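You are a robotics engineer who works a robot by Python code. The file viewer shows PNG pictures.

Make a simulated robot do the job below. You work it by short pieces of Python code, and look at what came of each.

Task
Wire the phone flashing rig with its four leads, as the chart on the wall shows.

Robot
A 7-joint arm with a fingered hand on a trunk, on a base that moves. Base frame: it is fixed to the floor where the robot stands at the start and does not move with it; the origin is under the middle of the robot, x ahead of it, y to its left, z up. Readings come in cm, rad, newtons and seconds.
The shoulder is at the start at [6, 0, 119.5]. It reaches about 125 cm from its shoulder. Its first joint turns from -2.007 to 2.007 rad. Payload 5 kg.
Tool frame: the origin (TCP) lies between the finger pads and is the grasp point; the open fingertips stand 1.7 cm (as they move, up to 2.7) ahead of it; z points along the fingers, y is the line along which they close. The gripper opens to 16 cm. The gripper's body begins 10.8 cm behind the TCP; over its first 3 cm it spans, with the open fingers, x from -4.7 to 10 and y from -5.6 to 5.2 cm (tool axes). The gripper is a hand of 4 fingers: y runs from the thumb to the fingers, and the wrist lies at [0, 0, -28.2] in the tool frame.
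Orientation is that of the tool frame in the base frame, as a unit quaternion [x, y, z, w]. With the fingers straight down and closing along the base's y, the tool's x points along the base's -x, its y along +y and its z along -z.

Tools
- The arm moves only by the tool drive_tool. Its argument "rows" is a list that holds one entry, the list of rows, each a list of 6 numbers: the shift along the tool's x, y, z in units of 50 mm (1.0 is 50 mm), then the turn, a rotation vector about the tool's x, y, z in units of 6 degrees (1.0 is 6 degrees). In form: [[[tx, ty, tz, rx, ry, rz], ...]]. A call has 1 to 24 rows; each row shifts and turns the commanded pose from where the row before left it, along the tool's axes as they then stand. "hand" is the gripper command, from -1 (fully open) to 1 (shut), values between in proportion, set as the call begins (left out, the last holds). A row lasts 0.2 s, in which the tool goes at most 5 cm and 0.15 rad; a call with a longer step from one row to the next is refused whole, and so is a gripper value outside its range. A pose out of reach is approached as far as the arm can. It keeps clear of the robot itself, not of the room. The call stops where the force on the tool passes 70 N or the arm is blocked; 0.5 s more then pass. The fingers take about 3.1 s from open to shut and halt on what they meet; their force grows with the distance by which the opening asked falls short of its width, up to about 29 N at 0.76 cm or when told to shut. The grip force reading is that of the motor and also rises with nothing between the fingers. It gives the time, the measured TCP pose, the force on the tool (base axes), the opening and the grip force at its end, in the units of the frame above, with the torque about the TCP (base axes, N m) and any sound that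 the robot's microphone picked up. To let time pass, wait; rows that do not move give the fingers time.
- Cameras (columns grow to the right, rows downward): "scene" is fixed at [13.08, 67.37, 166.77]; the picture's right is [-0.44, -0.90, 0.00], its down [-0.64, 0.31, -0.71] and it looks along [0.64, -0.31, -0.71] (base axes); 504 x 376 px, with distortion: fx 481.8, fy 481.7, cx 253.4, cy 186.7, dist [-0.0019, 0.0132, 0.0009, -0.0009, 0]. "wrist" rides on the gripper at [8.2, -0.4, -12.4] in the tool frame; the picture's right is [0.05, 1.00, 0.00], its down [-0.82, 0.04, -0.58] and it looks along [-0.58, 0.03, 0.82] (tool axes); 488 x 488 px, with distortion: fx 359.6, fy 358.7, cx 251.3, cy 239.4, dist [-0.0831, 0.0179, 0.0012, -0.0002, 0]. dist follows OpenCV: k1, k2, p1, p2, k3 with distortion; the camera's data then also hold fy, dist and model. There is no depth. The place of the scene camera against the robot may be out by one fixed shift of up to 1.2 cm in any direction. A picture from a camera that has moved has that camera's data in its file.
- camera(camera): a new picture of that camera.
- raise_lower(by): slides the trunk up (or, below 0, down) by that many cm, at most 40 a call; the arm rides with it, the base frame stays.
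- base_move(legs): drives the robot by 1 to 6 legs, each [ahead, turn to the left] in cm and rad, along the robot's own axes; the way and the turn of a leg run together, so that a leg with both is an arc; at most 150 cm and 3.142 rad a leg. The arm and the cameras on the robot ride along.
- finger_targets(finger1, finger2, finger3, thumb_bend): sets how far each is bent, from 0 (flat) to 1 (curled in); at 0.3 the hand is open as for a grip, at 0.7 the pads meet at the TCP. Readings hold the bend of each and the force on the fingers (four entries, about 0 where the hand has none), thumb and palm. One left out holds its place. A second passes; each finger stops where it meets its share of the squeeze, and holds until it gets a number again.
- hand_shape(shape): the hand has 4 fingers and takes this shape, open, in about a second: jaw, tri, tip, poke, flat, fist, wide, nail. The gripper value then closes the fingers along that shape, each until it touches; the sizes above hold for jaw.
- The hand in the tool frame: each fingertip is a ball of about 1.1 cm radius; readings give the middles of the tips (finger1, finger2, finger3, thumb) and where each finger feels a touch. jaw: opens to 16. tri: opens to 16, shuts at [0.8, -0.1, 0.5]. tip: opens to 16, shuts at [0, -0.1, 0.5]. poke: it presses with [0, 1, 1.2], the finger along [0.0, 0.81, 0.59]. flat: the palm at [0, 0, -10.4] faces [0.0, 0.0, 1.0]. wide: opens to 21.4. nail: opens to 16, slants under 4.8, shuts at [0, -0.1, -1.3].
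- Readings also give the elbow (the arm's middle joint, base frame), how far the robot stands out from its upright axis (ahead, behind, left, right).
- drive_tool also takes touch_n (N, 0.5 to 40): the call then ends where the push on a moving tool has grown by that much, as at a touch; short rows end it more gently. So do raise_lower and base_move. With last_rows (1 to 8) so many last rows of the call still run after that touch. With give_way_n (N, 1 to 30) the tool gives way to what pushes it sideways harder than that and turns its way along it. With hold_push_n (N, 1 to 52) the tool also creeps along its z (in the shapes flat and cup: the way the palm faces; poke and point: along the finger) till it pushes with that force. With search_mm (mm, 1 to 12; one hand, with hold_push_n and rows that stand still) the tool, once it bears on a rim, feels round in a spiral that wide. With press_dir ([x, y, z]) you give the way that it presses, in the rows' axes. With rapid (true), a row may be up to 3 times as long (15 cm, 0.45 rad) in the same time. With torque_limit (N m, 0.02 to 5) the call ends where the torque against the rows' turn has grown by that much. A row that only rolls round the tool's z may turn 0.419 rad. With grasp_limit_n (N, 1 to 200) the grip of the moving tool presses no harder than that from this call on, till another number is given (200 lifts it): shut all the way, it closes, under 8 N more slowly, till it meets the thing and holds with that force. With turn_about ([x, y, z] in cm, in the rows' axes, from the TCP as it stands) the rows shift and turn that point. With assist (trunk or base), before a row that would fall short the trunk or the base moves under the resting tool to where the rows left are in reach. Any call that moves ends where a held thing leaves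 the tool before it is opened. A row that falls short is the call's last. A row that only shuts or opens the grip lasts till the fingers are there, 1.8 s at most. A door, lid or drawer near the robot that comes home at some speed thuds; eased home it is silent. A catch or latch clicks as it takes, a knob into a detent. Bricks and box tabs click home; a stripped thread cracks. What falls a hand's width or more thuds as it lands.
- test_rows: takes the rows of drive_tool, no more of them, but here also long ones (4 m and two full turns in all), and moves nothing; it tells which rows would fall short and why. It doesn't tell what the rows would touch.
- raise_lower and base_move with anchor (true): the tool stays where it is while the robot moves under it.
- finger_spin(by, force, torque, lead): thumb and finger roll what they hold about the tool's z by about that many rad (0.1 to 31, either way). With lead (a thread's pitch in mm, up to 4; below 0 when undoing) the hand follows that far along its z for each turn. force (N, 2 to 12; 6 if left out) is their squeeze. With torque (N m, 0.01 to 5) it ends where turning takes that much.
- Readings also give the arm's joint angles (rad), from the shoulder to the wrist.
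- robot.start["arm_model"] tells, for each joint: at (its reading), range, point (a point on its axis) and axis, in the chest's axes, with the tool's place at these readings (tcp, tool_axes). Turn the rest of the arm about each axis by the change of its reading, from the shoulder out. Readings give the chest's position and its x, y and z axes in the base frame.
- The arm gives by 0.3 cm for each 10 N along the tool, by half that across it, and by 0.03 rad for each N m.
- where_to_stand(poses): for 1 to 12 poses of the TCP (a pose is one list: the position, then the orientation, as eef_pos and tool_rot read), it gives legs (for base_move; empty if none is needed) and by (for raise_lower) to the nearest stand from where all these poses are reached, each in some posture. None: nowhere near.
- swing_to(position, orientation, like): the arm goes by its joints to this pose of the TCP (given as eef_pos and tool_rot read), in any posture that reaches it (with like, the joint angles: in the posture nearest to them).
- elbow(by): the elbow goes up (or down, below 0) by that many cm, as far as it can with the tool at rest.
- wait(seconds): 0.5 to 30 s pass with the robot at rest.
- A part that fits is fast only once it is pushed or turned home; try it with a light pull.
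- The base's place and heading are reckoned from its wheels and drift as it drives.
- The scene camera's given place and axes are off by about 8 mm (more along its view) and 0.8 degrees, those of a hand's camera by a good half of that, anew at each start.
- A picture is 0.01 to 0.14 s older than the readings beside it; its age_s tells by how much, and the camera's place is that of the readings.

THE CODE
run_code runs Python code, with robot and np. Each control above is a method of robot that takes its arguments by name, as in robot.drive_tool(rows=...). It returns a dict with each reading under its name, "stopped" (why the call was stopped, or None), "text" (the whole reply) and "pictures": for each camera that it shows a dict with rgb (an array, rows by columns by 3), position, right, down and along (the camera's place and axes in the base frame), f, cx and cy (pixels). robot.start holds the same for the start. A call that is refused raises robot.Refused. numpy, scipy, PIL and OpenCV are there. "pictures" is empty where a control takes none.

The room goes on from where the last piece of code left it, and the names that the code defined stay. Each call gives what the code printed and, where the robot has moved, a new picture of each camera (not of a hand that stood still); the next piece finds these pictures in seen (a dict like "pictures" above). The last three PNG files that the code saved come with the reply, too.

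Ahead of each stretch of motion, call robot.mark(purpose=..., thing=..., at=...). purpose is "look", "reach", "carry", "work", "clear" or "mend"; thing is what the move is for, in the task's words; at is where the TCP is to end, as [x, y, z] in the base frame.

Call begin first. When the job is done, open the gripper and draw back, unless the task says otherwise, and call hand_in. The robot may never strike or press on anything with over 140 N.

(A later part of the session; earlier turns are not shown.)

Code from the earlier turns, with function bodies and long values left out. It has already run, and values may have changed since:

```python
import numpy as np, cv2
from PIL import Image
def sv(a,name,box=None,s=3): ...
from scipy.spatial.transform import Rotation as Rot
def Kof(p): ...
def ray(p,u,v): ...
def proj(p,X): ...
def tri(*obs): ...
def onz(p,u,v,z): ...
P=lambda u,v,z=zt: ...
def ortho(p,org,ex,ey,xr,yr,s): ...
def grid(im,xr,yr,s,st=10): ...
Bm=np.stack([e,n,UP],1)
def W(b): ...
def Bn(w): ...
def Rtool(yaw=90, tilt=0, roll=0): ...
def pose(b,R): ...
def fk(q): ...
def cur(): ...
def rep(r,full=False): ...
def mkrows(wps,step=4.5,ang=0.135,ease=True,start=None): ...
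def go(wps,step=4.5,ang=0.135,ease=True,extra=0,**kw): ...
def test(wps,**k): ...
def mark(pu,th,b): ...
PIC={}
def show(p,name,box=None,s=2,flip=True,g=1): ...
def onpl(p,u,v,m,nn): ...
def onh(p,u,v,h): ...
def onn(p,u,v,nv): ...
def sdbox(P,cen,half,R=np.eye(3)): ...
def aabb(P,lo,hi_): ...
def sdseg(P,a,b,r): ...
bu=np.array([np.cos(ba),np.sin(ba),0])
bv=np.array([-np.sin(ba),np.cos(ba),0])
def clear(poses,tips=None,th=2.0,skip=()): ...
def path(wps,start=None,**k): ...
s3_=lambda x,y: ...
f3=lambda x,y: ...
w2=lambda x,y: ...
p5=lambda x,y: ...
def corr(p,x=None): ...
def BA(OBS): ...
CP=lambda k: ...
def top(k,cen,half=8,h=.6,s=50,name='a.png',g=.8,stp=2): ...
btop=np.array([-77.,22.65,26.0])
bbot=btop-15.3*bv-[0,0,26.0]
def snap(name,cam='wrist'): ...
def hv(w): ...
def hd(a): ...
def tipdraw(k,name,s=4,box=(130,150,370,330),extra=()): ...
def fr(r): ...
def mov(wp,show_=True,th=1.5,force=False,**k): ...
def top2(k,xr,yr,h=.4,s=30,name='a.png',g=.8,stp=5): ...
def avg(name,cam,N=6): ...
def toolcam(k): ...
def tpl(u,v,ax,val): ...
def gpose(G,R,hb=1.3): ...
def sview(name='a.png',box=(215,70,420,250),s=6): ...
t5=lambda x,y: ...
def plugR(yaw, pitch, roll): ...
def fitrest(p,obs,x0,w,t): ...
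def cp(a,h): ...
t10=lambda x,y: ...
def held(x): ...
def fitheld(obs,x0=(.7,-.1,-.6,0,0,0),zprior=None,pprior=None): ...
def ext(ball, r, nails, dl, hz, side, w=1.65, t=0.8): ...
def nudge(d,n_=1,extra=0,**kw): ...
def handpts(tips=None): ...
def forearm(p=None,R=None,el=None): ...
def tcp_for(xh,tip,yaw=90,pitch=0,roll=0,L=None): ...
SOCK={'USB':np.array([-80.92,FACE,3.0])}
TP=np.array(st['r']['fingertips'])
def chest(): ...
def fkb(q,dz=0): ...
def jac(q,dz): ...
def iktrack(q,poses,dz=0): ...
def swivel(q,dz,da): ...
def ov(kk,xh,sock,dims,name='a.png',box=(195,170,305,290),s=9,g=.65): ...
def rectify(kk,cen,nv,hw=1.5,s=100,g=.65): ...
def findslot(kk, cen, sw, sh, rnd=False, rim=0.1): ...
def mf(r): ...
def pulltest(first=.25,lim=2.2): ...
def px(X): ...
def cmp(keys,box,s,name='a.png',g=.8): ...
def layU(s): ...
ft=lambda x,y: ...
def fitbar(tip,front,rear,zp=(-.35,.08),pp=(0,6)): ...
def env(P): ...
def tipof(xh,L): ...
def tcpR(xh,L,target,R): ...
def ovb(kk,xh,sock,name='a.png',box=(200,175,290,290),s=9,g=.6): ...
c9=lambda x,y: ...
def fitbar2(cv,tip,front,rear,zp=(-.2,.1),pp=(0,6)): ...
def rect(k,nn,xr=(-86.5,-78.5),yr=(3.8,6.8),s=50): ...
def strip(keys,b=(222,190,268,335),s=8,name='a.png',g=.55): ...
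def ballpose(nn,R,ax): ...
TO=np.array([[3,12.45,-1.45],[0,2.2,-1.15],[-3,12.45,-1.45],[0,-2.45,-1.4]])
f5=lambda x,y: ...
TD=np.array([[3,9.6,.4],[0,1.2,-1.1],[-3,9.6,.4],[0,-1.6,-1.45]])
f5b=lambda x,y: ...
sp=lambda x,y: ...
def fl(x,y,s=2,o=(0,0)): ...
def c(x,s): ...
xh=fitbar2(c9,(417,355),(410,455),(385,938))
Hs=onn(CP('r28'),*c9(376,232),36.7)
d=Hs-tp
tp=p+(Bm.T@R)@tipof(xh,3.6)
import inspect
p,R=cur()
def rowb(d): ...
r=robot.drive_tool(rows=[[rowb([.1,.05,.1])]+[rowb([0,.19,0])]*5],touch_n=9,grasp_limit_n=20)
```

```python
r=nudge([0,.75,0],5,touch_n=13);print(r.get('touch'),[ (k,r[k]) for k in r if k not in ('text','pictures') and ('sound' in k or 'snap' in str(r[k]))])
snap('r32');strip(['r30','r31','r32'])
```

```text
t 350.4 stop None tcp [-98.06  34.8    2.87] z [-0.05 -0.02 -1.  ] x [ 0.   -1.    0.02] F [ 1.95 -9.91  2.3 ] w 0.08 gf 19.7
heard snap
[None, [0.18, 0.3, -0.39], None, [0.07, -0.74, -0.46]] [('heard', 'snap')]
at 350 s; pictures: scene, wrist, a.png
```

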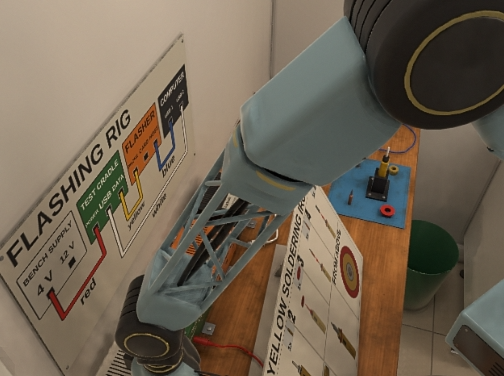

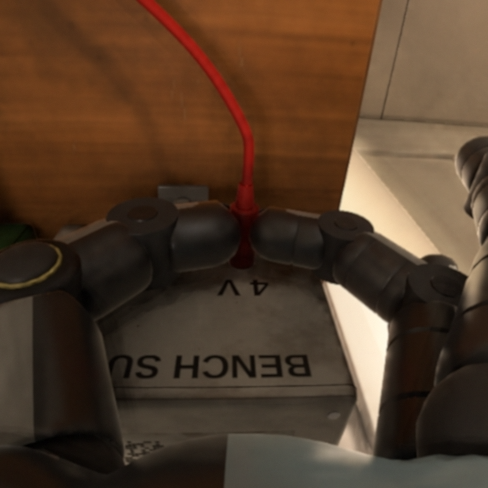

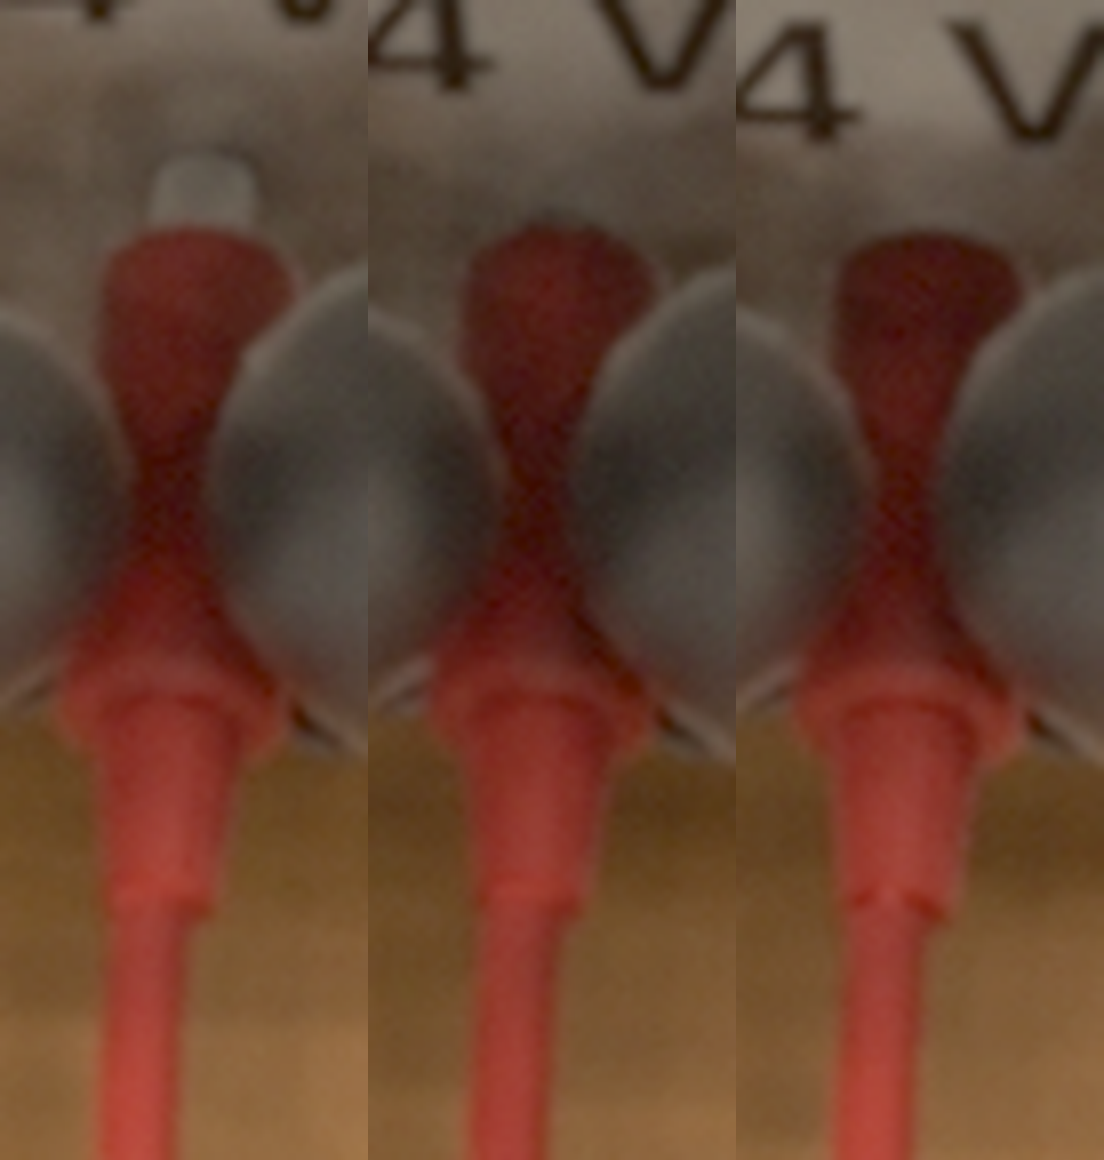

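```python
mark('work','light pull on the red plug in 4 V',(-98.06,34.5,2.87))
r=pulltest(first=.45,lim=2)
snap('r33');strip(['r32','r33'])
```

```text
t 351.3 stop None tcp [-98.05  34.78   2.91] z [-0.05 -0.02 -1.  ] x [ 0.   -1.    0.02] F [-0.39  2.63 -1.5 ] w 0.07 gf 19.6
mean [-0.91  1.04 -1.78]
t 352.0 stop None tcp [-98.06  34.78   2.92] z [-0.06 -0.02 -1.  ] x [ 0.   -1.    0.02] F [ 1.61  3.26 -1.9 ] w 0.07 gf 20.0
mean [ 1.48  2.73 -1.38]
at 352 s; pictures: scene, wrist, a.png
```

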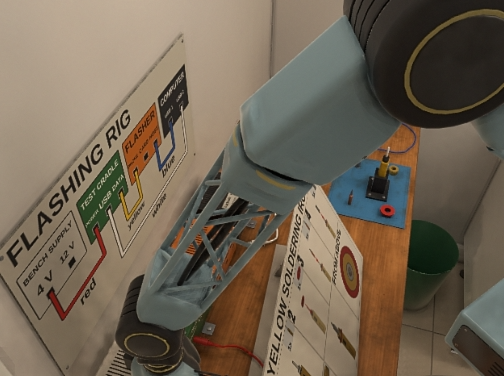

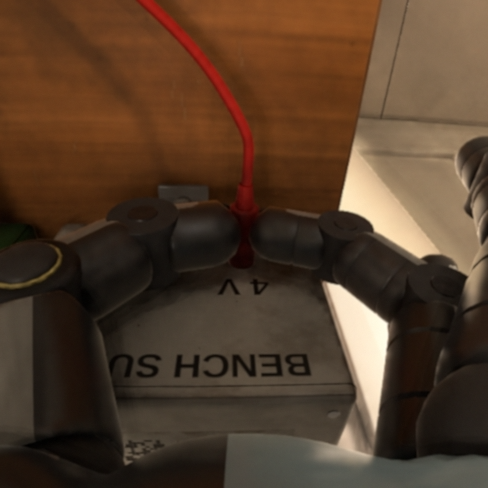

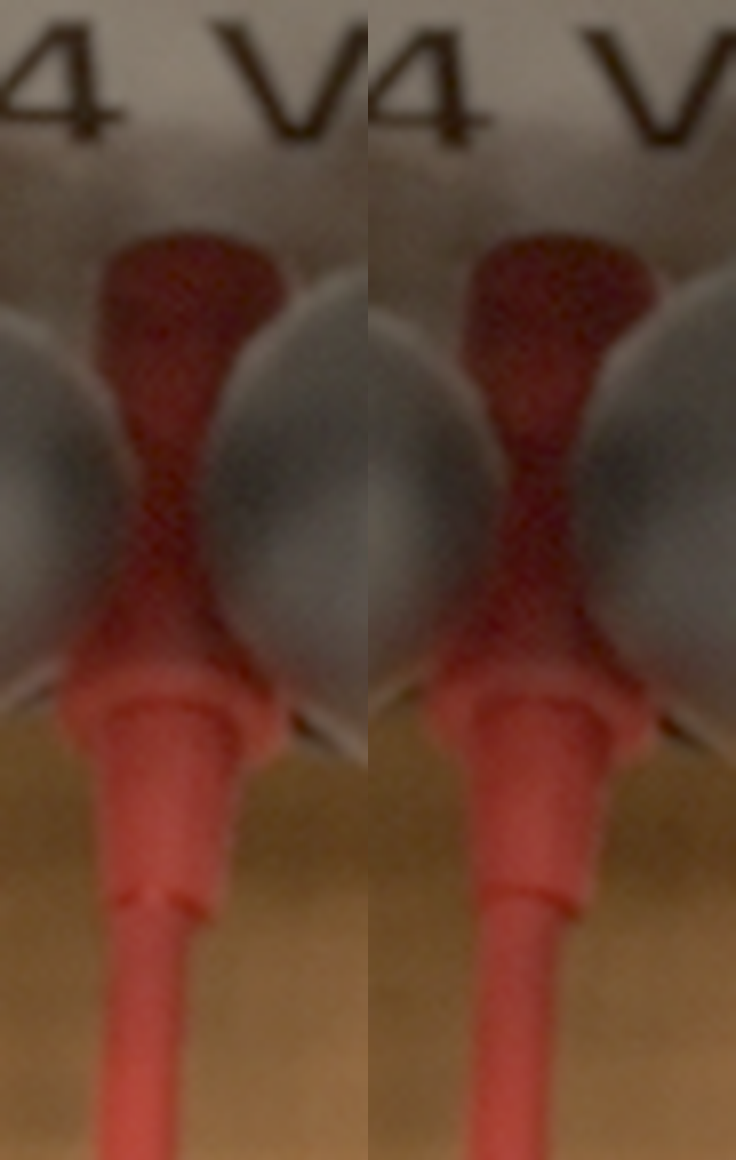

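```python
p,R=cur()
for hh,nn,tl in ((7,32.3,0),(8,32.3,-3),(9,33,-4),(12,35,-4)):
    wp=[((-98.06,34.5,5.5),Rtool(90,-2,3)),((-92,nn,hh),Rtool(90,tl,3)),((-68,nn,hh),Rtool(90,tl,3)),((-59.3,31.6,5.5),Rtool(90,8,3))]
    print(hh,nn,clear(path(wp),tips=TO,th=3))
for tl in (0,4,8,10,14):
    Rg=Rtool(90,tl,3);print(tl,clear([(gpose((-59,31.8),Rg),Rg)],tips=TO,th=4),clear([(gpose((-59,31.8),Rg,6),Rg)],tips=TO,th=4))
```

```text
7 32.3 {'supply': (0.28, 'f3', 18), 'cradle': (1.06, 'f3', 21), 'table': (2.96, 'th', 0), 'board': (-1.27, 'cam', 33), 'strut': (-0.58, 'cam', 27), 'flasher': (1.23, 'f3', 30)}
8 32.3 {'supply': (0.23, 'f3', 19), 'cradle': (1.34, 'f3', 29), 'table': (2.96, 'th', 0), 'board': (-1.27, 'cam', 33), 'strut': (0.08, 'cam', 28), 'flasher': (1.31, 'f3', 32)}
9 33 {'supply': (-0.03, 'f3', 11), 'cradle': (1.42, 'f3', 29), 'table': (2.96, 'th', 0), 'board': (-1.27, 'cam', 33), 'strut': (0.7, 'cam', 28), 'flasher': (1.29, 'f3', 32)}
12 35 {'supply': (0.28, 'th', 0), 'cradle': (1.78, 'f3', 33), 'table': (2.96, 'th', 0), 'board': (-1.27, 'cam', 36), 'strut': (2.07, 'cam', 31), 'computer': (2.65, 'th', 31), 'flasher': (1.26, 'f3', 35)}
0 {'board': (2.21, 'wrist', 0), 'strut': (2.88, 'f1', 0), 'cradle': (2.39, 'f3', 0), 'flasher': (0.66, 'f3', 0), 'computer': (1.89, 'palm', 0), 'table': (0.06, 'th', 0)} {'board': (0.21, 'cam', 0), 'cradle': (2.39, 'f3', 0), 'flasher': (0.8, 'f3', 0), 'computer': (3.49, 'th', 0)}
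4 {'board': (0.44, 'wrist', 0), 'strut': (2.42, 'f1', 0), 'cradle': (2.41, 'f3', 0), 'flasher': (0.82, 'f3', 0), 'computer': (2.39, 'palm', 0), 'table': (0.06, 'th', 0)} {'board': (-0.21, 'cam', 0), 'strut': (3.56, 'f1', 0), 'cradle': (2.41, 'f3', 0), 'flasher': (0.82, 'f3', 0), 'computer': (3.69, 'th', 0)}
8 {'board': (-1.3, 'wrist', 0), 'strut': (1.91, 'f1', 0), 'cradle': (2.43, 'f3', 0), 'flasher': (0.85, 'f3', 0), 'computer': (2.94, 'palm', 0), 'table': (0.06, 'th', 0)} {'board': (-0.55, 'cam', 0), 'strut': (3.05, 'f1', 0), 'cradle': (2.43, 'f3', 0), 'flasher': (0.85, 'f3', 0), 'computer': (3.69, 'th', 0)}
10 {'board': (-2.14, 'wrist', 0), 'strut': (1.65, 'f1', 0), 'cradle': (2.45, 'f3', 0), 'flasher': (0.87, 'f3', 0), 'computer': (3.23, 'palm', 0), 'table': (0.06, 'th', 0)} {'board': (-0.7, 'cam', 0), 'strut': (2.77, 'palm', 0), 'cradle': (2.45, 'f3', 0), 'flasher': (0.87, 'f3', 0), 'computer': (3.7, 'th', 0)}
14 {'board': (-3.6, 'wrist', 0), 'strut': (1.12, 'f1', 0), 'cradle': (2.49, 'f3', 0), 'flasher': (0.93, 'f3', 0), 'computer': (3.7, 'th', 0), 'table': (0.06, 'th', 0)} {'board': (-1.05, 'neck', 0), 'strut': (2.19, 'palm', 0), 'cradle': (2.49, 'f3', 0), 'flasher': (0.94, 'f3', 0), 'computer': (3.7, 'th', 0)}
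at 352 s; pictures: none, as the robot has not moved
```

```python
SE={'USB':-81.05,'DATA':-76.85,'PHONE':-71.25,'HOST':-62.9,'USB1':-55.8,'USB2':-50.2}
for s_,ee in SE.items():
    print(s_)
    for tl in (2,5,8,11,14):
        out=[]
        for yw in (90,95,98,101,104):
            Rg=Rtool(yw,tl,3);pp=ballpose(34.6,Rg,(ee,0,3.05+.9))
            v=[]
            for T_ in (TP,TD):
                cl=clear([(pp,Rg)],tips=T_,th=4,skip=('table',));k=min(cl,key=lambda k:cl[k][0]);v.append('%5.2f %s/%s'%(cl[k][0],k[:3],cl[k][1][:2]))
            out.append(' '.join(v))
        print('  ',tl,' | '.join(out))
```

```text
USB
   2 -1.99 sup/f3 -2.06 sup/f3 | -1.25 sup/f3 -1.32 sup/f3 | -0.82 sup/f3 -0.96 sup/f3 | -0.47 cra/th -0.59 sup/f3 | -0.80 cra/th -0.79 cra/th
   5 -1.98 sup/f3 -2.13 sup/f3 | -0.98 sup/f3 -1.27 sup/f3 | -0.55 sup/f3 -0.78 sup/f3 | -0.27 cra/th -0.38 sup/f3 | -0.60 cra/th -0.59 cra/th
   8 -1.95 sup/f3 -2.20 sup/f3 | -0.86 sup/f3 -1.33 sup/f3 | -0.27 sup/f3 -0.81 sup/f3 | -0.07 cra/th -0.27 sup/f3 | -0.40 cra/th -0.39 cra/th
   11 -1.92 sup/f3 -2.26 sup/f3 | -0.82 sup/f3 -1.39 sup/f3 | -0.16 sup/f3 -0.87 sup/f3 |  0.13 cra/th -0.33 sup/f3 | -0.21 cra/th -0.20 cra/th
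   14 -1.87 sup/f3 -2.31 sup/f3 | -0.78 sup/f3 -1.44 sup/f3 | -0.12 sup/f3 -0.92 sup/f3 |  0.32 cra/th -0.38 sup/f3 | -0.01 cra/th  0.00 cra/th
DATA
   2 -1.87 sup/f3 -2.04 cra/f3 | -1.08 cra/f3 -1.32 cra/f3 | -0.53 cra/f3 -0.90 cra/f3 | -0.44 fla/th -0.51 cra/f3 | -0.75 fla/th -0.74 fla/th
   5 -1.86 sup/f3 -2.07 cra/f3 | -0.93 cra/f3 -1.27 cra/f3 | -0.39 cra/f3 -0.77 cra/f3 | -0.24 fla/th -0.34 cra/f3 | -0.56 fla/th -0.55 fla/th
   8 -1.85 sup/f3 -2.09 cra/f3 | -0.86 sup/f3 -1.33 cra/f3 | -0.23 cra/f3 -0.81 cra/f3 | -0.05 fla/th -0.27 cra/f3 | -0.38 fla/th -0.36 fla/th
   11 -1.85 sup/f3 -2.10 cra/f3 | -0.82 sup/f3 -1.39 cra/f3 | -0.16 sup/f3 -0.87 cra/f3 |  0.14 fla/th -0.33 cra/f3 | -0.19 fla/th -0.18 fla/th
   14 -1.84 sup/f3 -2.10 cra/f3 | -0.78 sup/f3 -1.44 cra/f3 | -0.12 sup/f3 -0.92 cra/f3 |  0.32 fla/th -0.38 cra/f3 |  0.00 fla/th  0.01 fla/th
PHONE
   2 -1.99 cra/f3 -2.06 cra/f3 | -1.08 cra/f3 -1.32 cra/f3 | -0.53 cra/f3 -0.90 cra/f3 | -0.44 fla/th -0.51 cra/f3 | -0.75 fla/th -0.74 fla/th
   5 -1.98 cra/f3 -2.13 cra/f3 | -0.93 cra/f3 -1.27 cra/f3 | -0.39 cra/f3 -0.77 cra/f3 | -0.24 fla/th -0.34 cra/f3 | -0.56 fla/th -0.55 fla/th
   8 -1.95 cra/f3 -2.20 cra/f3 | -0.86 cra/f3 -1.33 cra/f3 | -0.23 cra/f3 -0.81 cra/f3 | -0.05 fla/th -0.27 cra/f3 | -0.38 fla/th -0.36 fla/th
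   11 -1.92 cra/f3 -2.26 cra/f3 | -0.82 cra/f3 -1.39 cra/f3 | -0.16 cra/f3 -0.87 cra/f3 |  0.14 fla/th -0.33 cra/f3 | -0.19 fla/th -0.18 fla/th
   14 -1.87 cra/f3 -2.31 cra/f3 | -0.78 cra/f3 -1.44 cra/f3 | -0.12 cra/f3 -0.92 cra/f3 |  0.32 fla/th -0.38 cra/f3 |  0.00 fla/th  0.01 fla/th
HOST
   2 -1.92 cra/f3 -2.04 fla/f3 | -1.08 fla/f3 -1.32 fla/f3 | -0.53 fla/f3 -0.90 fla/f3 | -0.49 com/th -0.48 com/th | -0.82 com/th -0.81 com/th
   5 -1.91 cra/f3 -2.07 fla/f3 | -0.93 fla/f3 -1.27 fla/f3 | -0.38 fla/f3 -0.77 fla/f3 | -0.28 com/th -0.34 fla/f3 | -0.61 com/th -0.60 com/th
   8 -1.90 cra/f3 -2.09 fla/f3 | -0.86 cra/f3 -1.33 fla/f3 | -0.22 fla/f3 -0.81 fla/f3 | -0.08 com/th -0.27 fla/f3 | -0.41 com/th -0.40 com/th
   11 -1.90 cra/f3 -2.10 fla/f3 | -0.82 cra/f3 -1.39 fla/f3 | -0.16 cra/f3 -0.87 fla/f3 |  0.13 com/th -0.33 fla/f3 | -0.21 com/th -0.20 com/th
   14 -1.87 cra/f3 -2.10 fla/f3 | -0.78 cra/f3 -1.44 fla/f3 | -0.12 cra/f3 -0.92 fla/f3 |  0.32 com/th -0.38 fla/f3 | -0.01 com/th -0.00 com/th
USB1
   2 -1.99 fla/f3 -2.06 fla/f3 | -1.08 fla/f3 -1.32 fla/f3 | -0.53 fla/f3 -0.90 fla/f3 | -0.49 com/th -0.48 com/th | -0.82 com/th -0.81 com/th
   5 -1.98 fla/f3 -2.13 fla/f3 | -0.93 fla/f3 -1.27 fla/f3 | -0.38 fla/f3 -0.77 fla/f3 | -0.28 com/th -0.34 fla/f3 | -0.61 com/th -0.60 com/th
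   8 -1.95 fla/f3 -2.20 fla/f3 | -0.86 fla/f3 -1.33 fla/f3 | -0.22 fla/f3 -0.81 fla/f3 | -0.08 com/th -0.27 fla/f3 | -0.41 com/th -0.40 com/th
   11 -1.92 fla/f3 -2.26 fla/f3 | -0.82 fla/f3 -1.39 fla/f3 | -0.16 fla/f3 -0.87 fla/f3 |  0.13 com/th -0.33 fla/f3 | -0.21 com/th -0.20 com/th
   14 -1.87 fla/f3 -2.31 fla/f3 | -0.78 fla/f3 -1.44 fla/f3 | -0.12 fla/f3 -0.92 fla/f3 |  0.32 com/th -0.38 fla/f3 | -0.01 com/th -0.00 com/th
USB2
   2 -1.99 fla/f3 -2.02 com/f3 | -1.08 fla/f3 -1.35 com/f3 | -0.61 com/f3 -0.96 com/f3 | -0.19 com/f3 -0.59 com/f3 | -0.11 com/th -0.23 com/f3
   5 -1.98 fla/f3 -1.94 com/f3 | -0.93 fla/f3 -1.23 com/f3 | -0.38 fla/f3 -0.78 com/f3 |  0.08 com/f3 -0.38 com/f3 | -0.03 com/th -0.02 com/th
   8 -1.95 fla/f3 -1.86 com/f3 | -0.86 fla/f3 -1.20 com/f3 | -0.22 fla/f3 -0.77 fla/f3 |  0.22 com/th -0.27 fla/f3 |  0.03 com/th  0.06 com/th
   11 -1.92 fla/f3 -1.77 com/f3 | -0.82 fla/f3 -1.15 com/f3 | -0.16 fla/f3 -0.82 fla/f3 |  0.27 com/th -0.33 fla/f3 |  0.08 com/th  0.12 com/th
   14 -1.87 fla/f3 -1.67 com/f3 | -0.78 fla/f3 -1.10 com/f3 | -0.12 fla/f3 -0.86 fla/f3 |  0.32 com/th -0.38 fla/f3 |  0.12 com/th  0.15 fla/f3
at 352 s; pictures: none, as the robot has not moved
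```

```python
def ytr(R):
    from scipy.optimize import least_squares as ls
    return ls(lambda x:Rot.from_matrix(Rtool(*x).T@R).as_rotvec(),[90,0,0]).x
for k,v in PIC.items():
    if 'tcp' in v:
        pp,RR=v['tcp']
        if pp[1]>31 and pp[2]<9 and -100<pp[0]<-70: print(k,pp,ytr(RR).round(1))
```

```text
s [-98.27  34.02   2.78] [90.  -0.9  3.3]
W6 [-75.91  31.42   2.49] [95.9  5.   3. ]
W7 [-75.19  31.44   1.02] [95.9  6.1  4.5]
W8 [-73.19  32.06   0.68] [95.9  6.1  4.7]
W9 [-74.78  31.85   1.39] [95.9  6.1  4.5]
W10 [-75.94  31.47   1.78] [103.2   9.    2.1]
W11 [-74.91  32.1    0.91] [103.1   8.9   1.9]
W12 [-74.57  31.73   0.77] [103.    8.9   2. ]
W13 [-74.56  31.83   0.85] [103.    7.2   1.2]
W14 [-74.96  31.69  -0.07] [102.    5.    0.6]
W15 [-75.03  31.74   0.14] [101.7   5.    1.5]
W16 [-75.02  31.58   2.45] [101.7   5.2   0.5]
W17 [-75.05  31.7    1.6 ] [101.7   5.2   0.2]
W18 [-75.12  31.85   2.93] [104.3   5.1   0.5]
W19 [-80.88  33.17   2.91] [93.4  3.6 40.7]
W20 [-81.58  33.77   3.15] [93.6  3.6 40.8]
W21 [-81.32  33.71   3.3 ] [93.6  3.7 40.7]
W22 [-81.4   34.79   3.05] [93.5  3.5 40.8]
W23 [-81.39  34.78   3.05] [93.5  3.7 40.6]
r11 [-85.26  32.63   8.2 ] [89.7 -4.1 31. ]
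r12 [-85.31  32.82   8.31] [89.7 -4.2 30.9]
r13 [-85.31  32.82   8.32] [89.8 -4.1 31. ]
r14 [-85.82  33.04   2.83] [88.8  0.1 38.4]
r15 [-85.85  34.11   3.  ] [88.7  0.1 38.4]
r16 [-85.78  34.64   3.01] [88.7  0.1 38.4]
r17 [-85.82  35.23   3.28] [87.5 -0.5 38.8]
r18 [-85.72  32.76   1.71] [94.   7.9  2.3]
r19 [-85.66  33.9    1.62] [94.2  7.8  2.2]
r20 [-85.52  33.43   1.83] [97.7  9.3  2.2]
r21 [-85.37  33.72   1.76] [97.7  9.3  2.2]
r22 [-85.44  33.62   1.76] [97.7  9.1  2.1]
r28 [-97.91  33.37   2.75] [90.  -1.   3.2]
r29 [-98.27  34.02   2.78] [90.  -0.9  3.3]
r30 [-98.27  34.02   2.78] [90.  -0.9  3.3]
r31 [-98.22  34.45   2.8 ] [90.1 -0.9  3.3]
r32 [-98.06  34.8    2.87] [90.  -1.1  3.1]
r33 [-98.06  34.78   2.92] [90.  -1.1  3.2]
at 352 s; pictures: none, as the robot has not moved
```

```python
wp=[((-98.0,34.5,6.5),Rtool(90,-1,3)),((-96,34.6,11.5),Rtool(92,-3,3)),((-88,35,12.5),Rtool(95,-4,3)),((-70,34.8,11.5),Rtool(98,-4,3)),((-60,33.8,8.5),Rtool(99,-2,3))]
print(clear(path(wp),tips=TO,th=3))
mark('clear','red lead',(-96,34.6,11.5))
r=rep(robot.drive_tool(rows=[[[0.]*6]],hand=hv(2.8)));print(r['fingertips'])
snap('r34')
print(clear(path(wp),th=3))
```

```text
{'supply': (0.28, 'th', 0), 'cradle': (2.53, 'th', 0), 'table': (2.96, 'th', 0), 'board': (0.48, 'cam', 36), 'computer': (1.58, 'th', 36), 'flasher': (2.58, 'f3', 36)}
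t 353.9 stop None tcp [-98.2   34.65   3.07] z [-0.06 -0.02 -1.  ] x [ 0.   -1.    0.02] F [ 0.13 -0.43  0.2 ] w 2.74 gf 0.1
[[3.02, 12.39, -1.33], [-0.05, 2.49, -1.11], [-3.02, 12.35, -1.39], [0.0, -2.72, -1.37]]
{'supply': (0.42, 'th', 0), 'cradle': (2.62, 'th', 0), 'board': (0.48, 'cam', 36), 'computer': (1.52, 'th', 36), 'flasher': (2.5, 'f3', 36)}
at 354 s; pictures: scene, wrist
```

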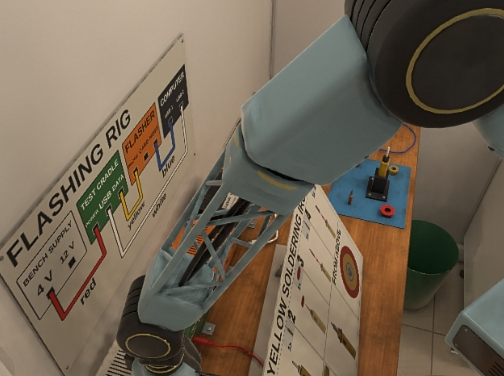

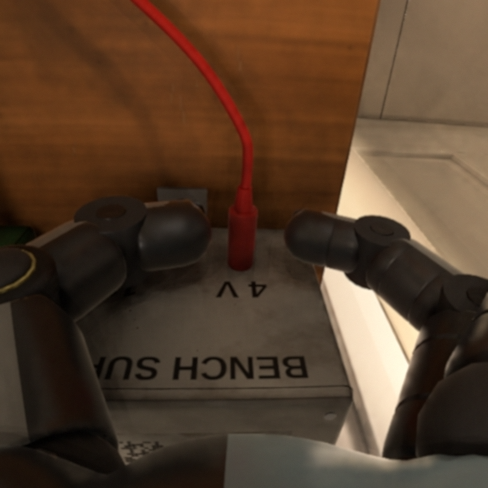

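```python
wp=[((-98.1,34.4,6.5),Rtool(90,-1,3)),((-96,34.6,11.5),Rtool(92,-3,3)),((-88,35,12.5),Rtool(95,-4,3)),((-70,35,11.5),Rtool(98,-4,3)),((-60,34.2,8.5),Rtool(99,-2,3))]
mark('reach','white lead',(-60,34.2,8.5))
r=mov(wp,th=3)
avg('w1','wrist',3);show(PIC['w1'],'a.png',None,2,g=.8);top('w1',(-58,32),7,.5,60,'b.png',stp=1)
```

```text
clear {'supply': (0.42, 'th', 0), 'cradle': (2.6, 'f3', 35), 'board': (0.82, 'cam', 36), 'computer': (1.19, 'th', 36), 'flasher': (2.32, 'f3', 36)}
t 356.8 stop None tcp [-59.84  34.22   8.14] z [-0.05 -0.04 -1.  ] x [ 0.16 -0.99  0.04] F [-0.36 -0.06  0.1 ] w 2.74 gf 0.2
at 357 s; pictures: scene, wrist, a.png, b.png
```

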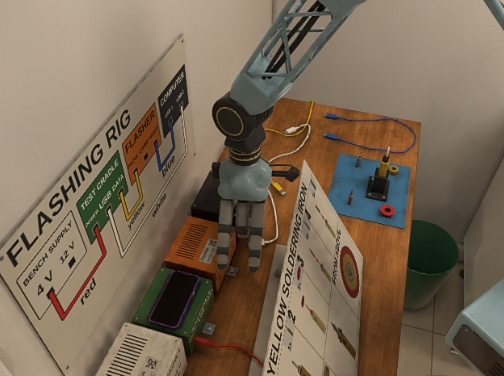

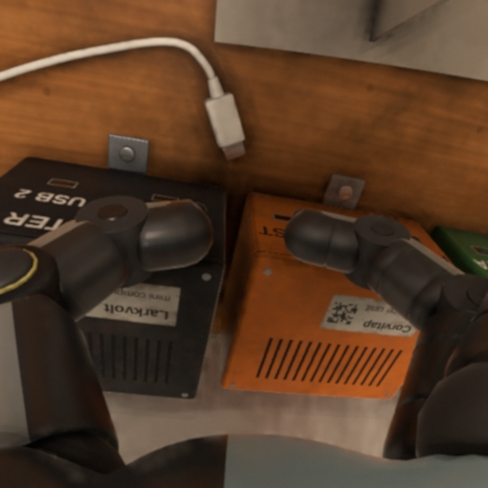

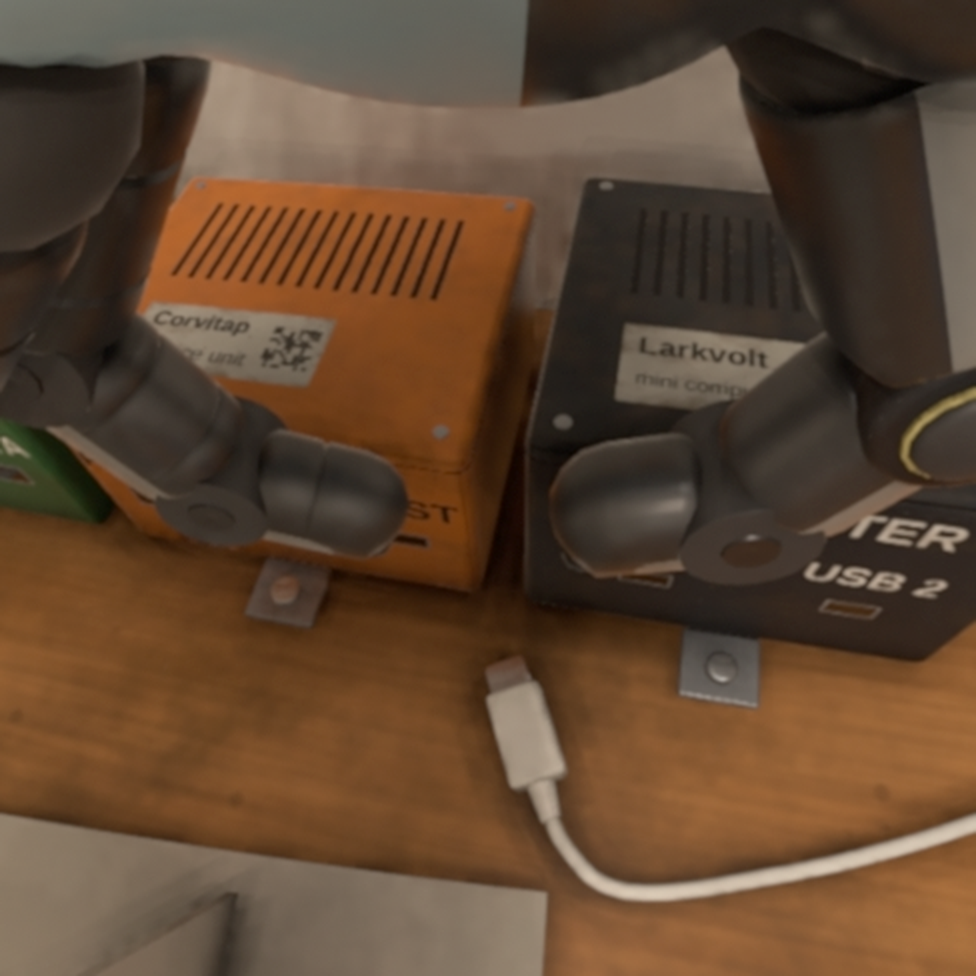

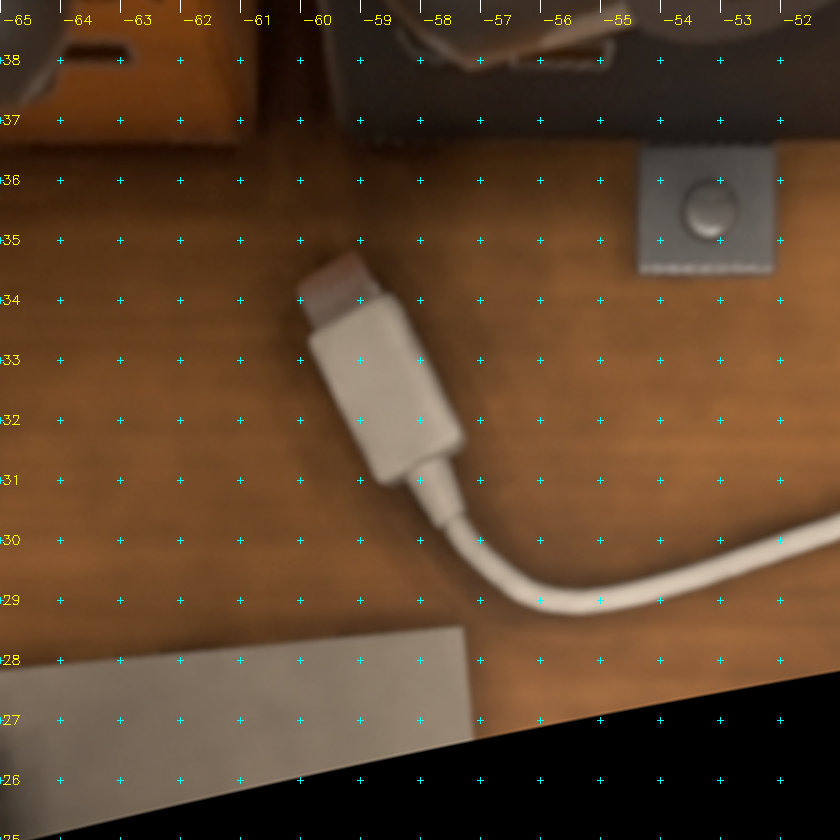

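```python
top('w1',(-58.5,32.5),3,.8,140,'b.png',stp=1)
rear=np.array([-57.98,31.3]);hd_=np.radians(116);dd=np.array([np.cos(hd_),np.sin(hd_)])
G=rear+.4*dd
for yw in (100,104,108,112,116):
    for tl in (4,6,8,10):
        Rg=Rtool(yw,tl,2);o=[]
        for hb in (1.3,3.5,6):
            cl=clear([(gpose(G,Rg,hb),Rg)],th=4,skip=('table',));k=min(cl,key=lambda k:cl[k][0]);o.append('%5.2f %s/%s'%(cl[k][0],k[:5],cl[k][1]))
        cl=clear([(gpose(G,Rg,1.3),Rg)],tips=TD,th=4,skip=('table',));k=min(cl,key=lambda k:cl[k][0]);o.append('TD %5.2f %s/%s'%(cl[k][0],k[:5],cl[k][1]))
        print(yw,tl,o)
```

```text
100 4 [' 0.41 board/wrist', ' 0.97 board/cam', '-0.29 board/cam', 'TD  0.19 strut/f1']
100 6 ['-0.46 board/wrist', ' 0.79 board/cam', '-0.48 board/cam', 'TD -0.46 board/wrist']
100 8 ['-1.33 board/wrist', ' 0.14 board/neck', '-0.64 board/cam', 'TD -1.33 board/wrist']
100 10 ['-2.16 board/wrist', '-0.64 board/neck', '-0.79 board/cam', 'TD -2.16 board/wrist']
104 4 [' 0.12 strut/f1', ' 0.60 strut/f1', '-0.18 board/cam', 'TD -0.41 strut/f1']
104 6 ['-0.40 board/wrist', ' 0.45 strut/f1', '-0.36 board/cam', 'TD -0.47 strut/f1']
104 8 ['-1.26 board/wrist', ' 0.21 board/neck', '-0.52 board/cam', 'TD -1.26 board/wrist']
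104 10 ['-2.09 board/wrist', '-0.57 board/neck', '-0.66 board/cam', 'TD -2.09 board/wrist']
108 4 ['-0.53 strut/f1', '-0.03 strut/f1', ' 0.12 board/cam', 'TD -0.95 strut/f1']
108 6 ['-0.68 strut/f1', '-0.19 strut/f1', '-0.01 board/cam', 'TD -1.01 strut/f1']
108 8 ['-1.17 board/wrist', '-0.34 strut/f1', '-0.11 board/cam', 'TD -1.17 board/wrist']
108 10 ['-2.00 board/wrist', '-0.49 strut/f1', '-0.18 board/cam', 'TD -2.00 board/wrist']
112 4 ['-1.13 strut/f1', '-0.60 strut/f1', '-0.09 strut/f1', 'TD -1.28 strut/f1']
112 6 ['-1.28 strut/f1', '-0.75 strut/f1', '-0.21 strut/f1', 'TD -1.27 strut/f1']
112 8 ['-1.35 strut/f1', '-0.90 strut/f1', '-0.32 strut/f1', 'TD -1.27 strut/f1']
112 10 ['-1.89 board/wrist', '-1.05 strut/f1', '-0.45 strut/f1', 'TD -1.89 board/wrist']
116 4 ['-1.33 strut/f1', '-1.09 strut/f1', '-0.79 strut/f1', 'TD -1.35 strut/f1']
116 6 ['-1.29 strut/f1', '-1.25 strut/f1', '-0.91 strut/f1', 'TD -1.35 strut/f1']
116 8 ['-1.25 strut/f1', '-1.25 strut/f1', '-1.01 strut/f1', 'TD -1.35 strut/f1']
116 10 ['-1.76 board/wrist', '-1.21 strut/f1', '-1.06 strut/f1', 'TD -1.76 board/wrist']
at 357 s; pictures: b.png
```

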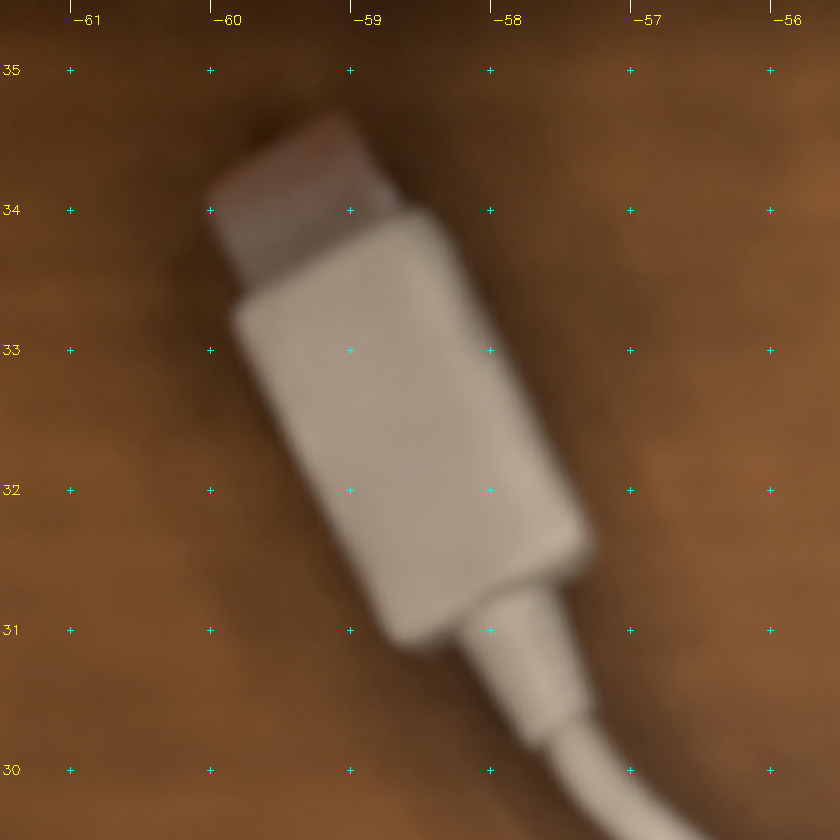

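```python
_env2=env
PLUGGED={'POWER':(-85.3,.56,.56),'4V':(-97.9,.56,.56)}
def env(P):
    d=_env2(P)
    for k,(ee,a,b) in PLUGGED.items():
        body=sdseg(P,(ee,34.3,3.0),(ee,36.7,3.0),.56) if a==b else aabb(P,(ee-a,34.05,3.03-b),(ee+a,36.7,3.03+b))
        d['p'+k]=np.minimum(body,sdseg(P,(ee,34,3.0),(ee,32.6,2.95),.33))
    return d
print(btop,bbot,bu,bv)
for k in(12.3,):
    a=btop+bu*k+bv*2.8-[0,0,26];b=btop+bu*k-bv*2.6-[0,0,4.4];print(a,b)
p=CP('w1');print('strut foot',onh(p,*fl(232,895),.2),'plate corner',onh(p,*fl(547,892),.2))
avg('s','scene',3);ps=CP('s');im=(255*(PIC['s']['rgb']/255.)**.8).astype(np.uint8)
bx=(200,90,340,290);s=6
im=np.array(Image.fromarray(im).crop(bx).resize(((bx[2]-bx[0])*s,(bx[3]-bx[1])*s),Image.LANCZOS))
def pxs(X): u=proj(ps,W(X))[0];return tuple(int(round(x)) for x in (u-bx[:2]+.5)*s-.5)
cv2.line(im,pxs(btop-bu*21.7),pxs(btop+bu*21.7),(0,255,0),1);cv2.line(im,pxs(a),pxs(b),(0,255,0),1)
pp,R=cur();nm,S=handpts()
for q,s_ in zip(nm,S):
    if q in('wrist','cam','neck'):
        X=pp+(Bm.T@R)@s_[:3];cv2.circle(im,pxs(X),int(s_[3]/np.linalg.norm(W(X)-ps['position'])*ps['f']*s),(255,255,0),1)
Image.fromarray(im).save('a.png')
```

```text
[-77.    22.65  26.  ] [-75.56   7.42   0.  ] [1.   0.09 0.  ] [-0.09  1.    0.  ]
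[-65.02  26.6    0.  ] [-64.51  21.22  21.6 ]
strut foot [-65.47  26.72   0.2 ] plate corner [-57.28  28.58   0.2 ]
at 357 s; pictures: a.png
```

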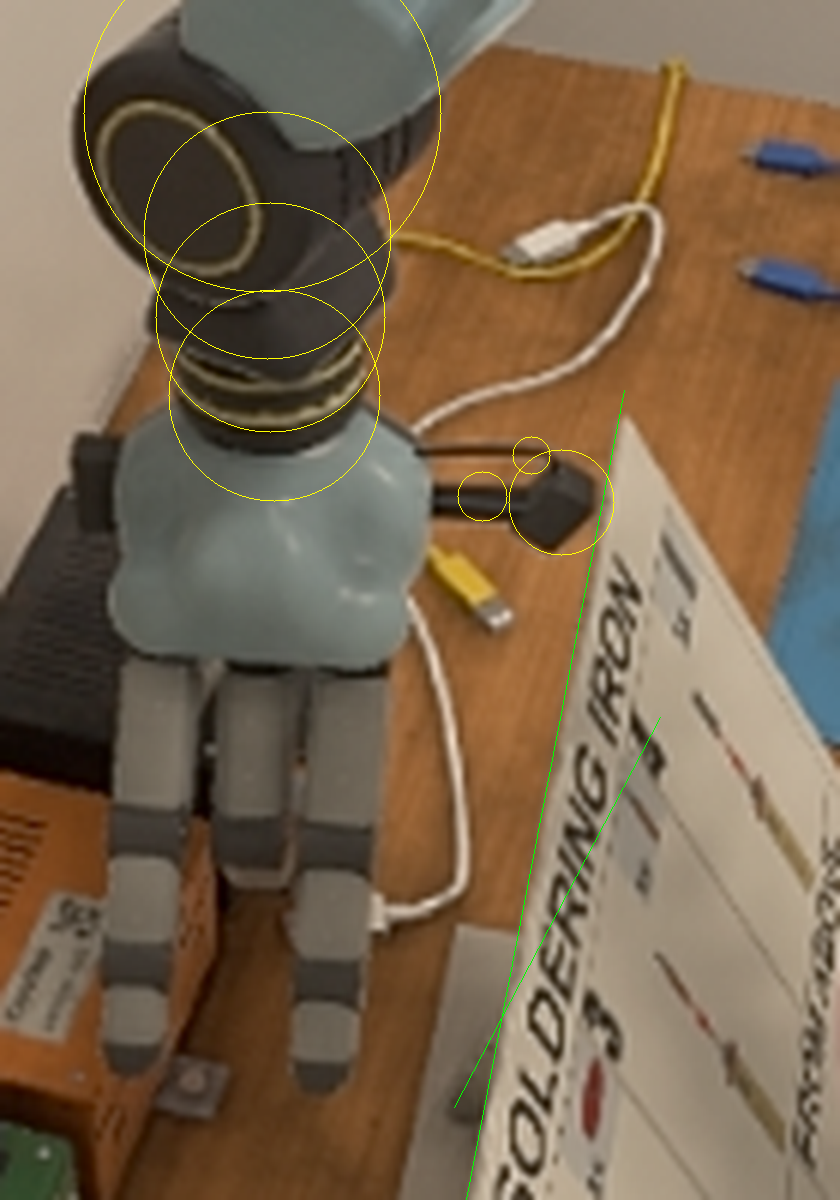

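```python
G=rear+.5*dd;Rg=Rtool(97,3,3)
wp=[((-58.8,32.9,5),Rtool(98,0,3)),(gpose(G,Rg,3.0),Rg)]
mark('reach','white lead',gpose(G,Rg))
r=mov(wp,th=2,step=3)
avg('w2','wrist',3);top('w2',(-58.5,32.5),3,.8,140,'b.png',stp=1);tipdraw('w2','a.png',extra=[(G[0],G[1],.8)]);print(G,gpose(G,Rg),r['fingertips'])
```

```text
clear {'board': (1.0, 'cam', 3), 'computer': (0.91, 'th', 2), 'flasher': (1.31, 'f3', 5), 'strut': (1.74, 'f1', 12), 'table': (1.75, 'th', 12)}
t 357.9 stop None tcp [-58.41  31.6    1.93] z [-0.05  0.05 -1.  ] x [ 0.12 -0.99 -0.06] F [-0.3  -0.41 -0.2 ] w 2.74 gf 0.0
[-58.2   31.75] [-58.42  31.79   0.01] [[3.02, 12.39, -1.33], [-0.05, 2.49, -1.11], [-2.96, 12.49, -1.54], [-0.01, -2.64, -1.4]]
at 358 s; pictures: scene, wrist, b.png, a.png
```

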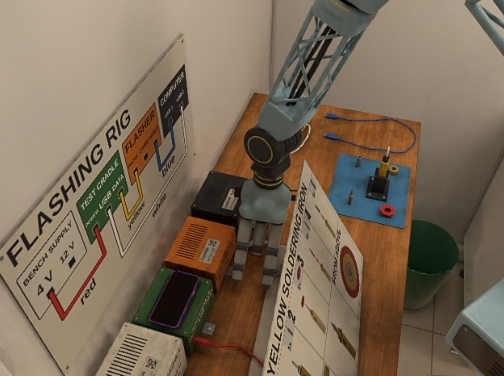

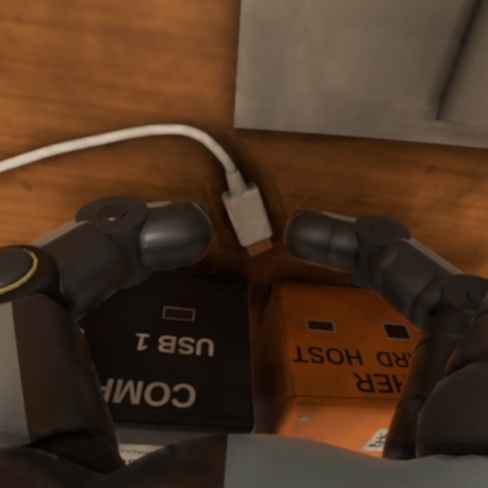

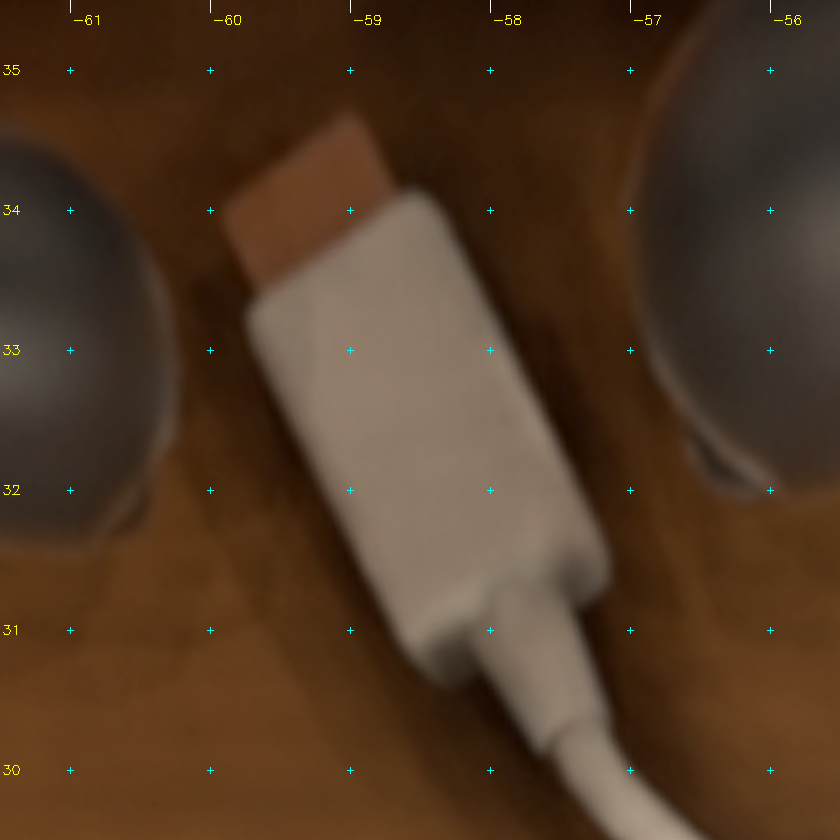

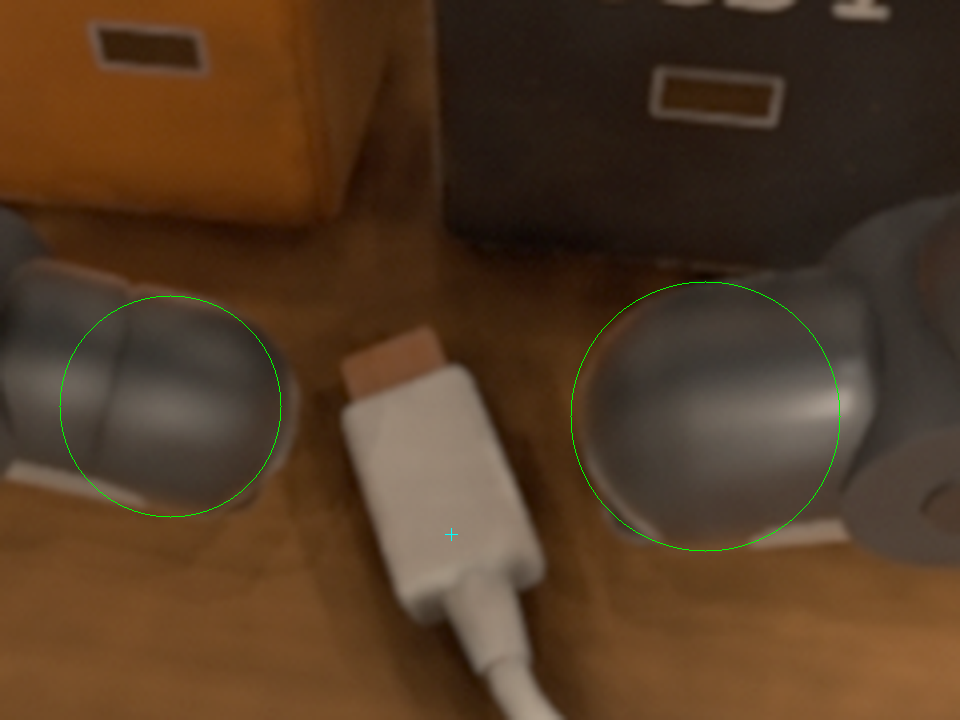

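```python
p,R=cur()
def rowsb(ds):
    p,R=cur();return [[float(v) for v in np.r_[R.T@(Bm@np.array(d,float))/5,0,0,0]] for d in ds]
r=rep(robot.drive_tool(rows=[rowsb([(-.03,.12,-.5),(-.02,.1,-.5),(0,0,-.5),(0,0,-.4),(0,0,-.4)])],touch_n=3))
snap('w3')
if r['stopped'] and cur()[0][2]<.5:
    r=rep(robot.drive_tool(rows=[[[0.]*6]*4],hand=1,grasp_limit_n=20,hold_push_n=3));print(r['touch'],r['fingertips'],r['finger forces'])
    snap('w4')
    strip(['w3','w4'],(190,190,300,335),7)
```

```text
t 359.6 stop stopped in row 5: the force on the tool changed by as much as was asked; the commanded pose now lies on the row's line, as far along as the tool got tcp [-58.43  31.94  -0.1 ] z [-0.05  0.05 -1.  ] x [ 0.12 -0.99 -0.06] F [-0.07  0.07  0.8 ] w 2.74 gf 0.0
t 362.1 stop None tcp [-58.65  31.99   0.41] z [-0.07  0.05 -1.  ] x [ 0.12 -0.99 -0.05] F [-2.94  0.82  5.9 ] w 0.84 gf 19.9
[[3.45, 10.87, 0.55], [-0.49, 0.74, -0.2], [-2.93, 9.9, 1.0], [0.22, -0.79, -0.92]] [[2.96, 10.9, -0.21], [-0.07, 1.26, -1.18], [-3.02, 9.89, 0.21], [-0.03, -1.73, -1.64]] [5.0, 16.7, 1.7, 0.0, 17.4, 0.1]
at 362 s; pictures: scene, wrist, a.png
```

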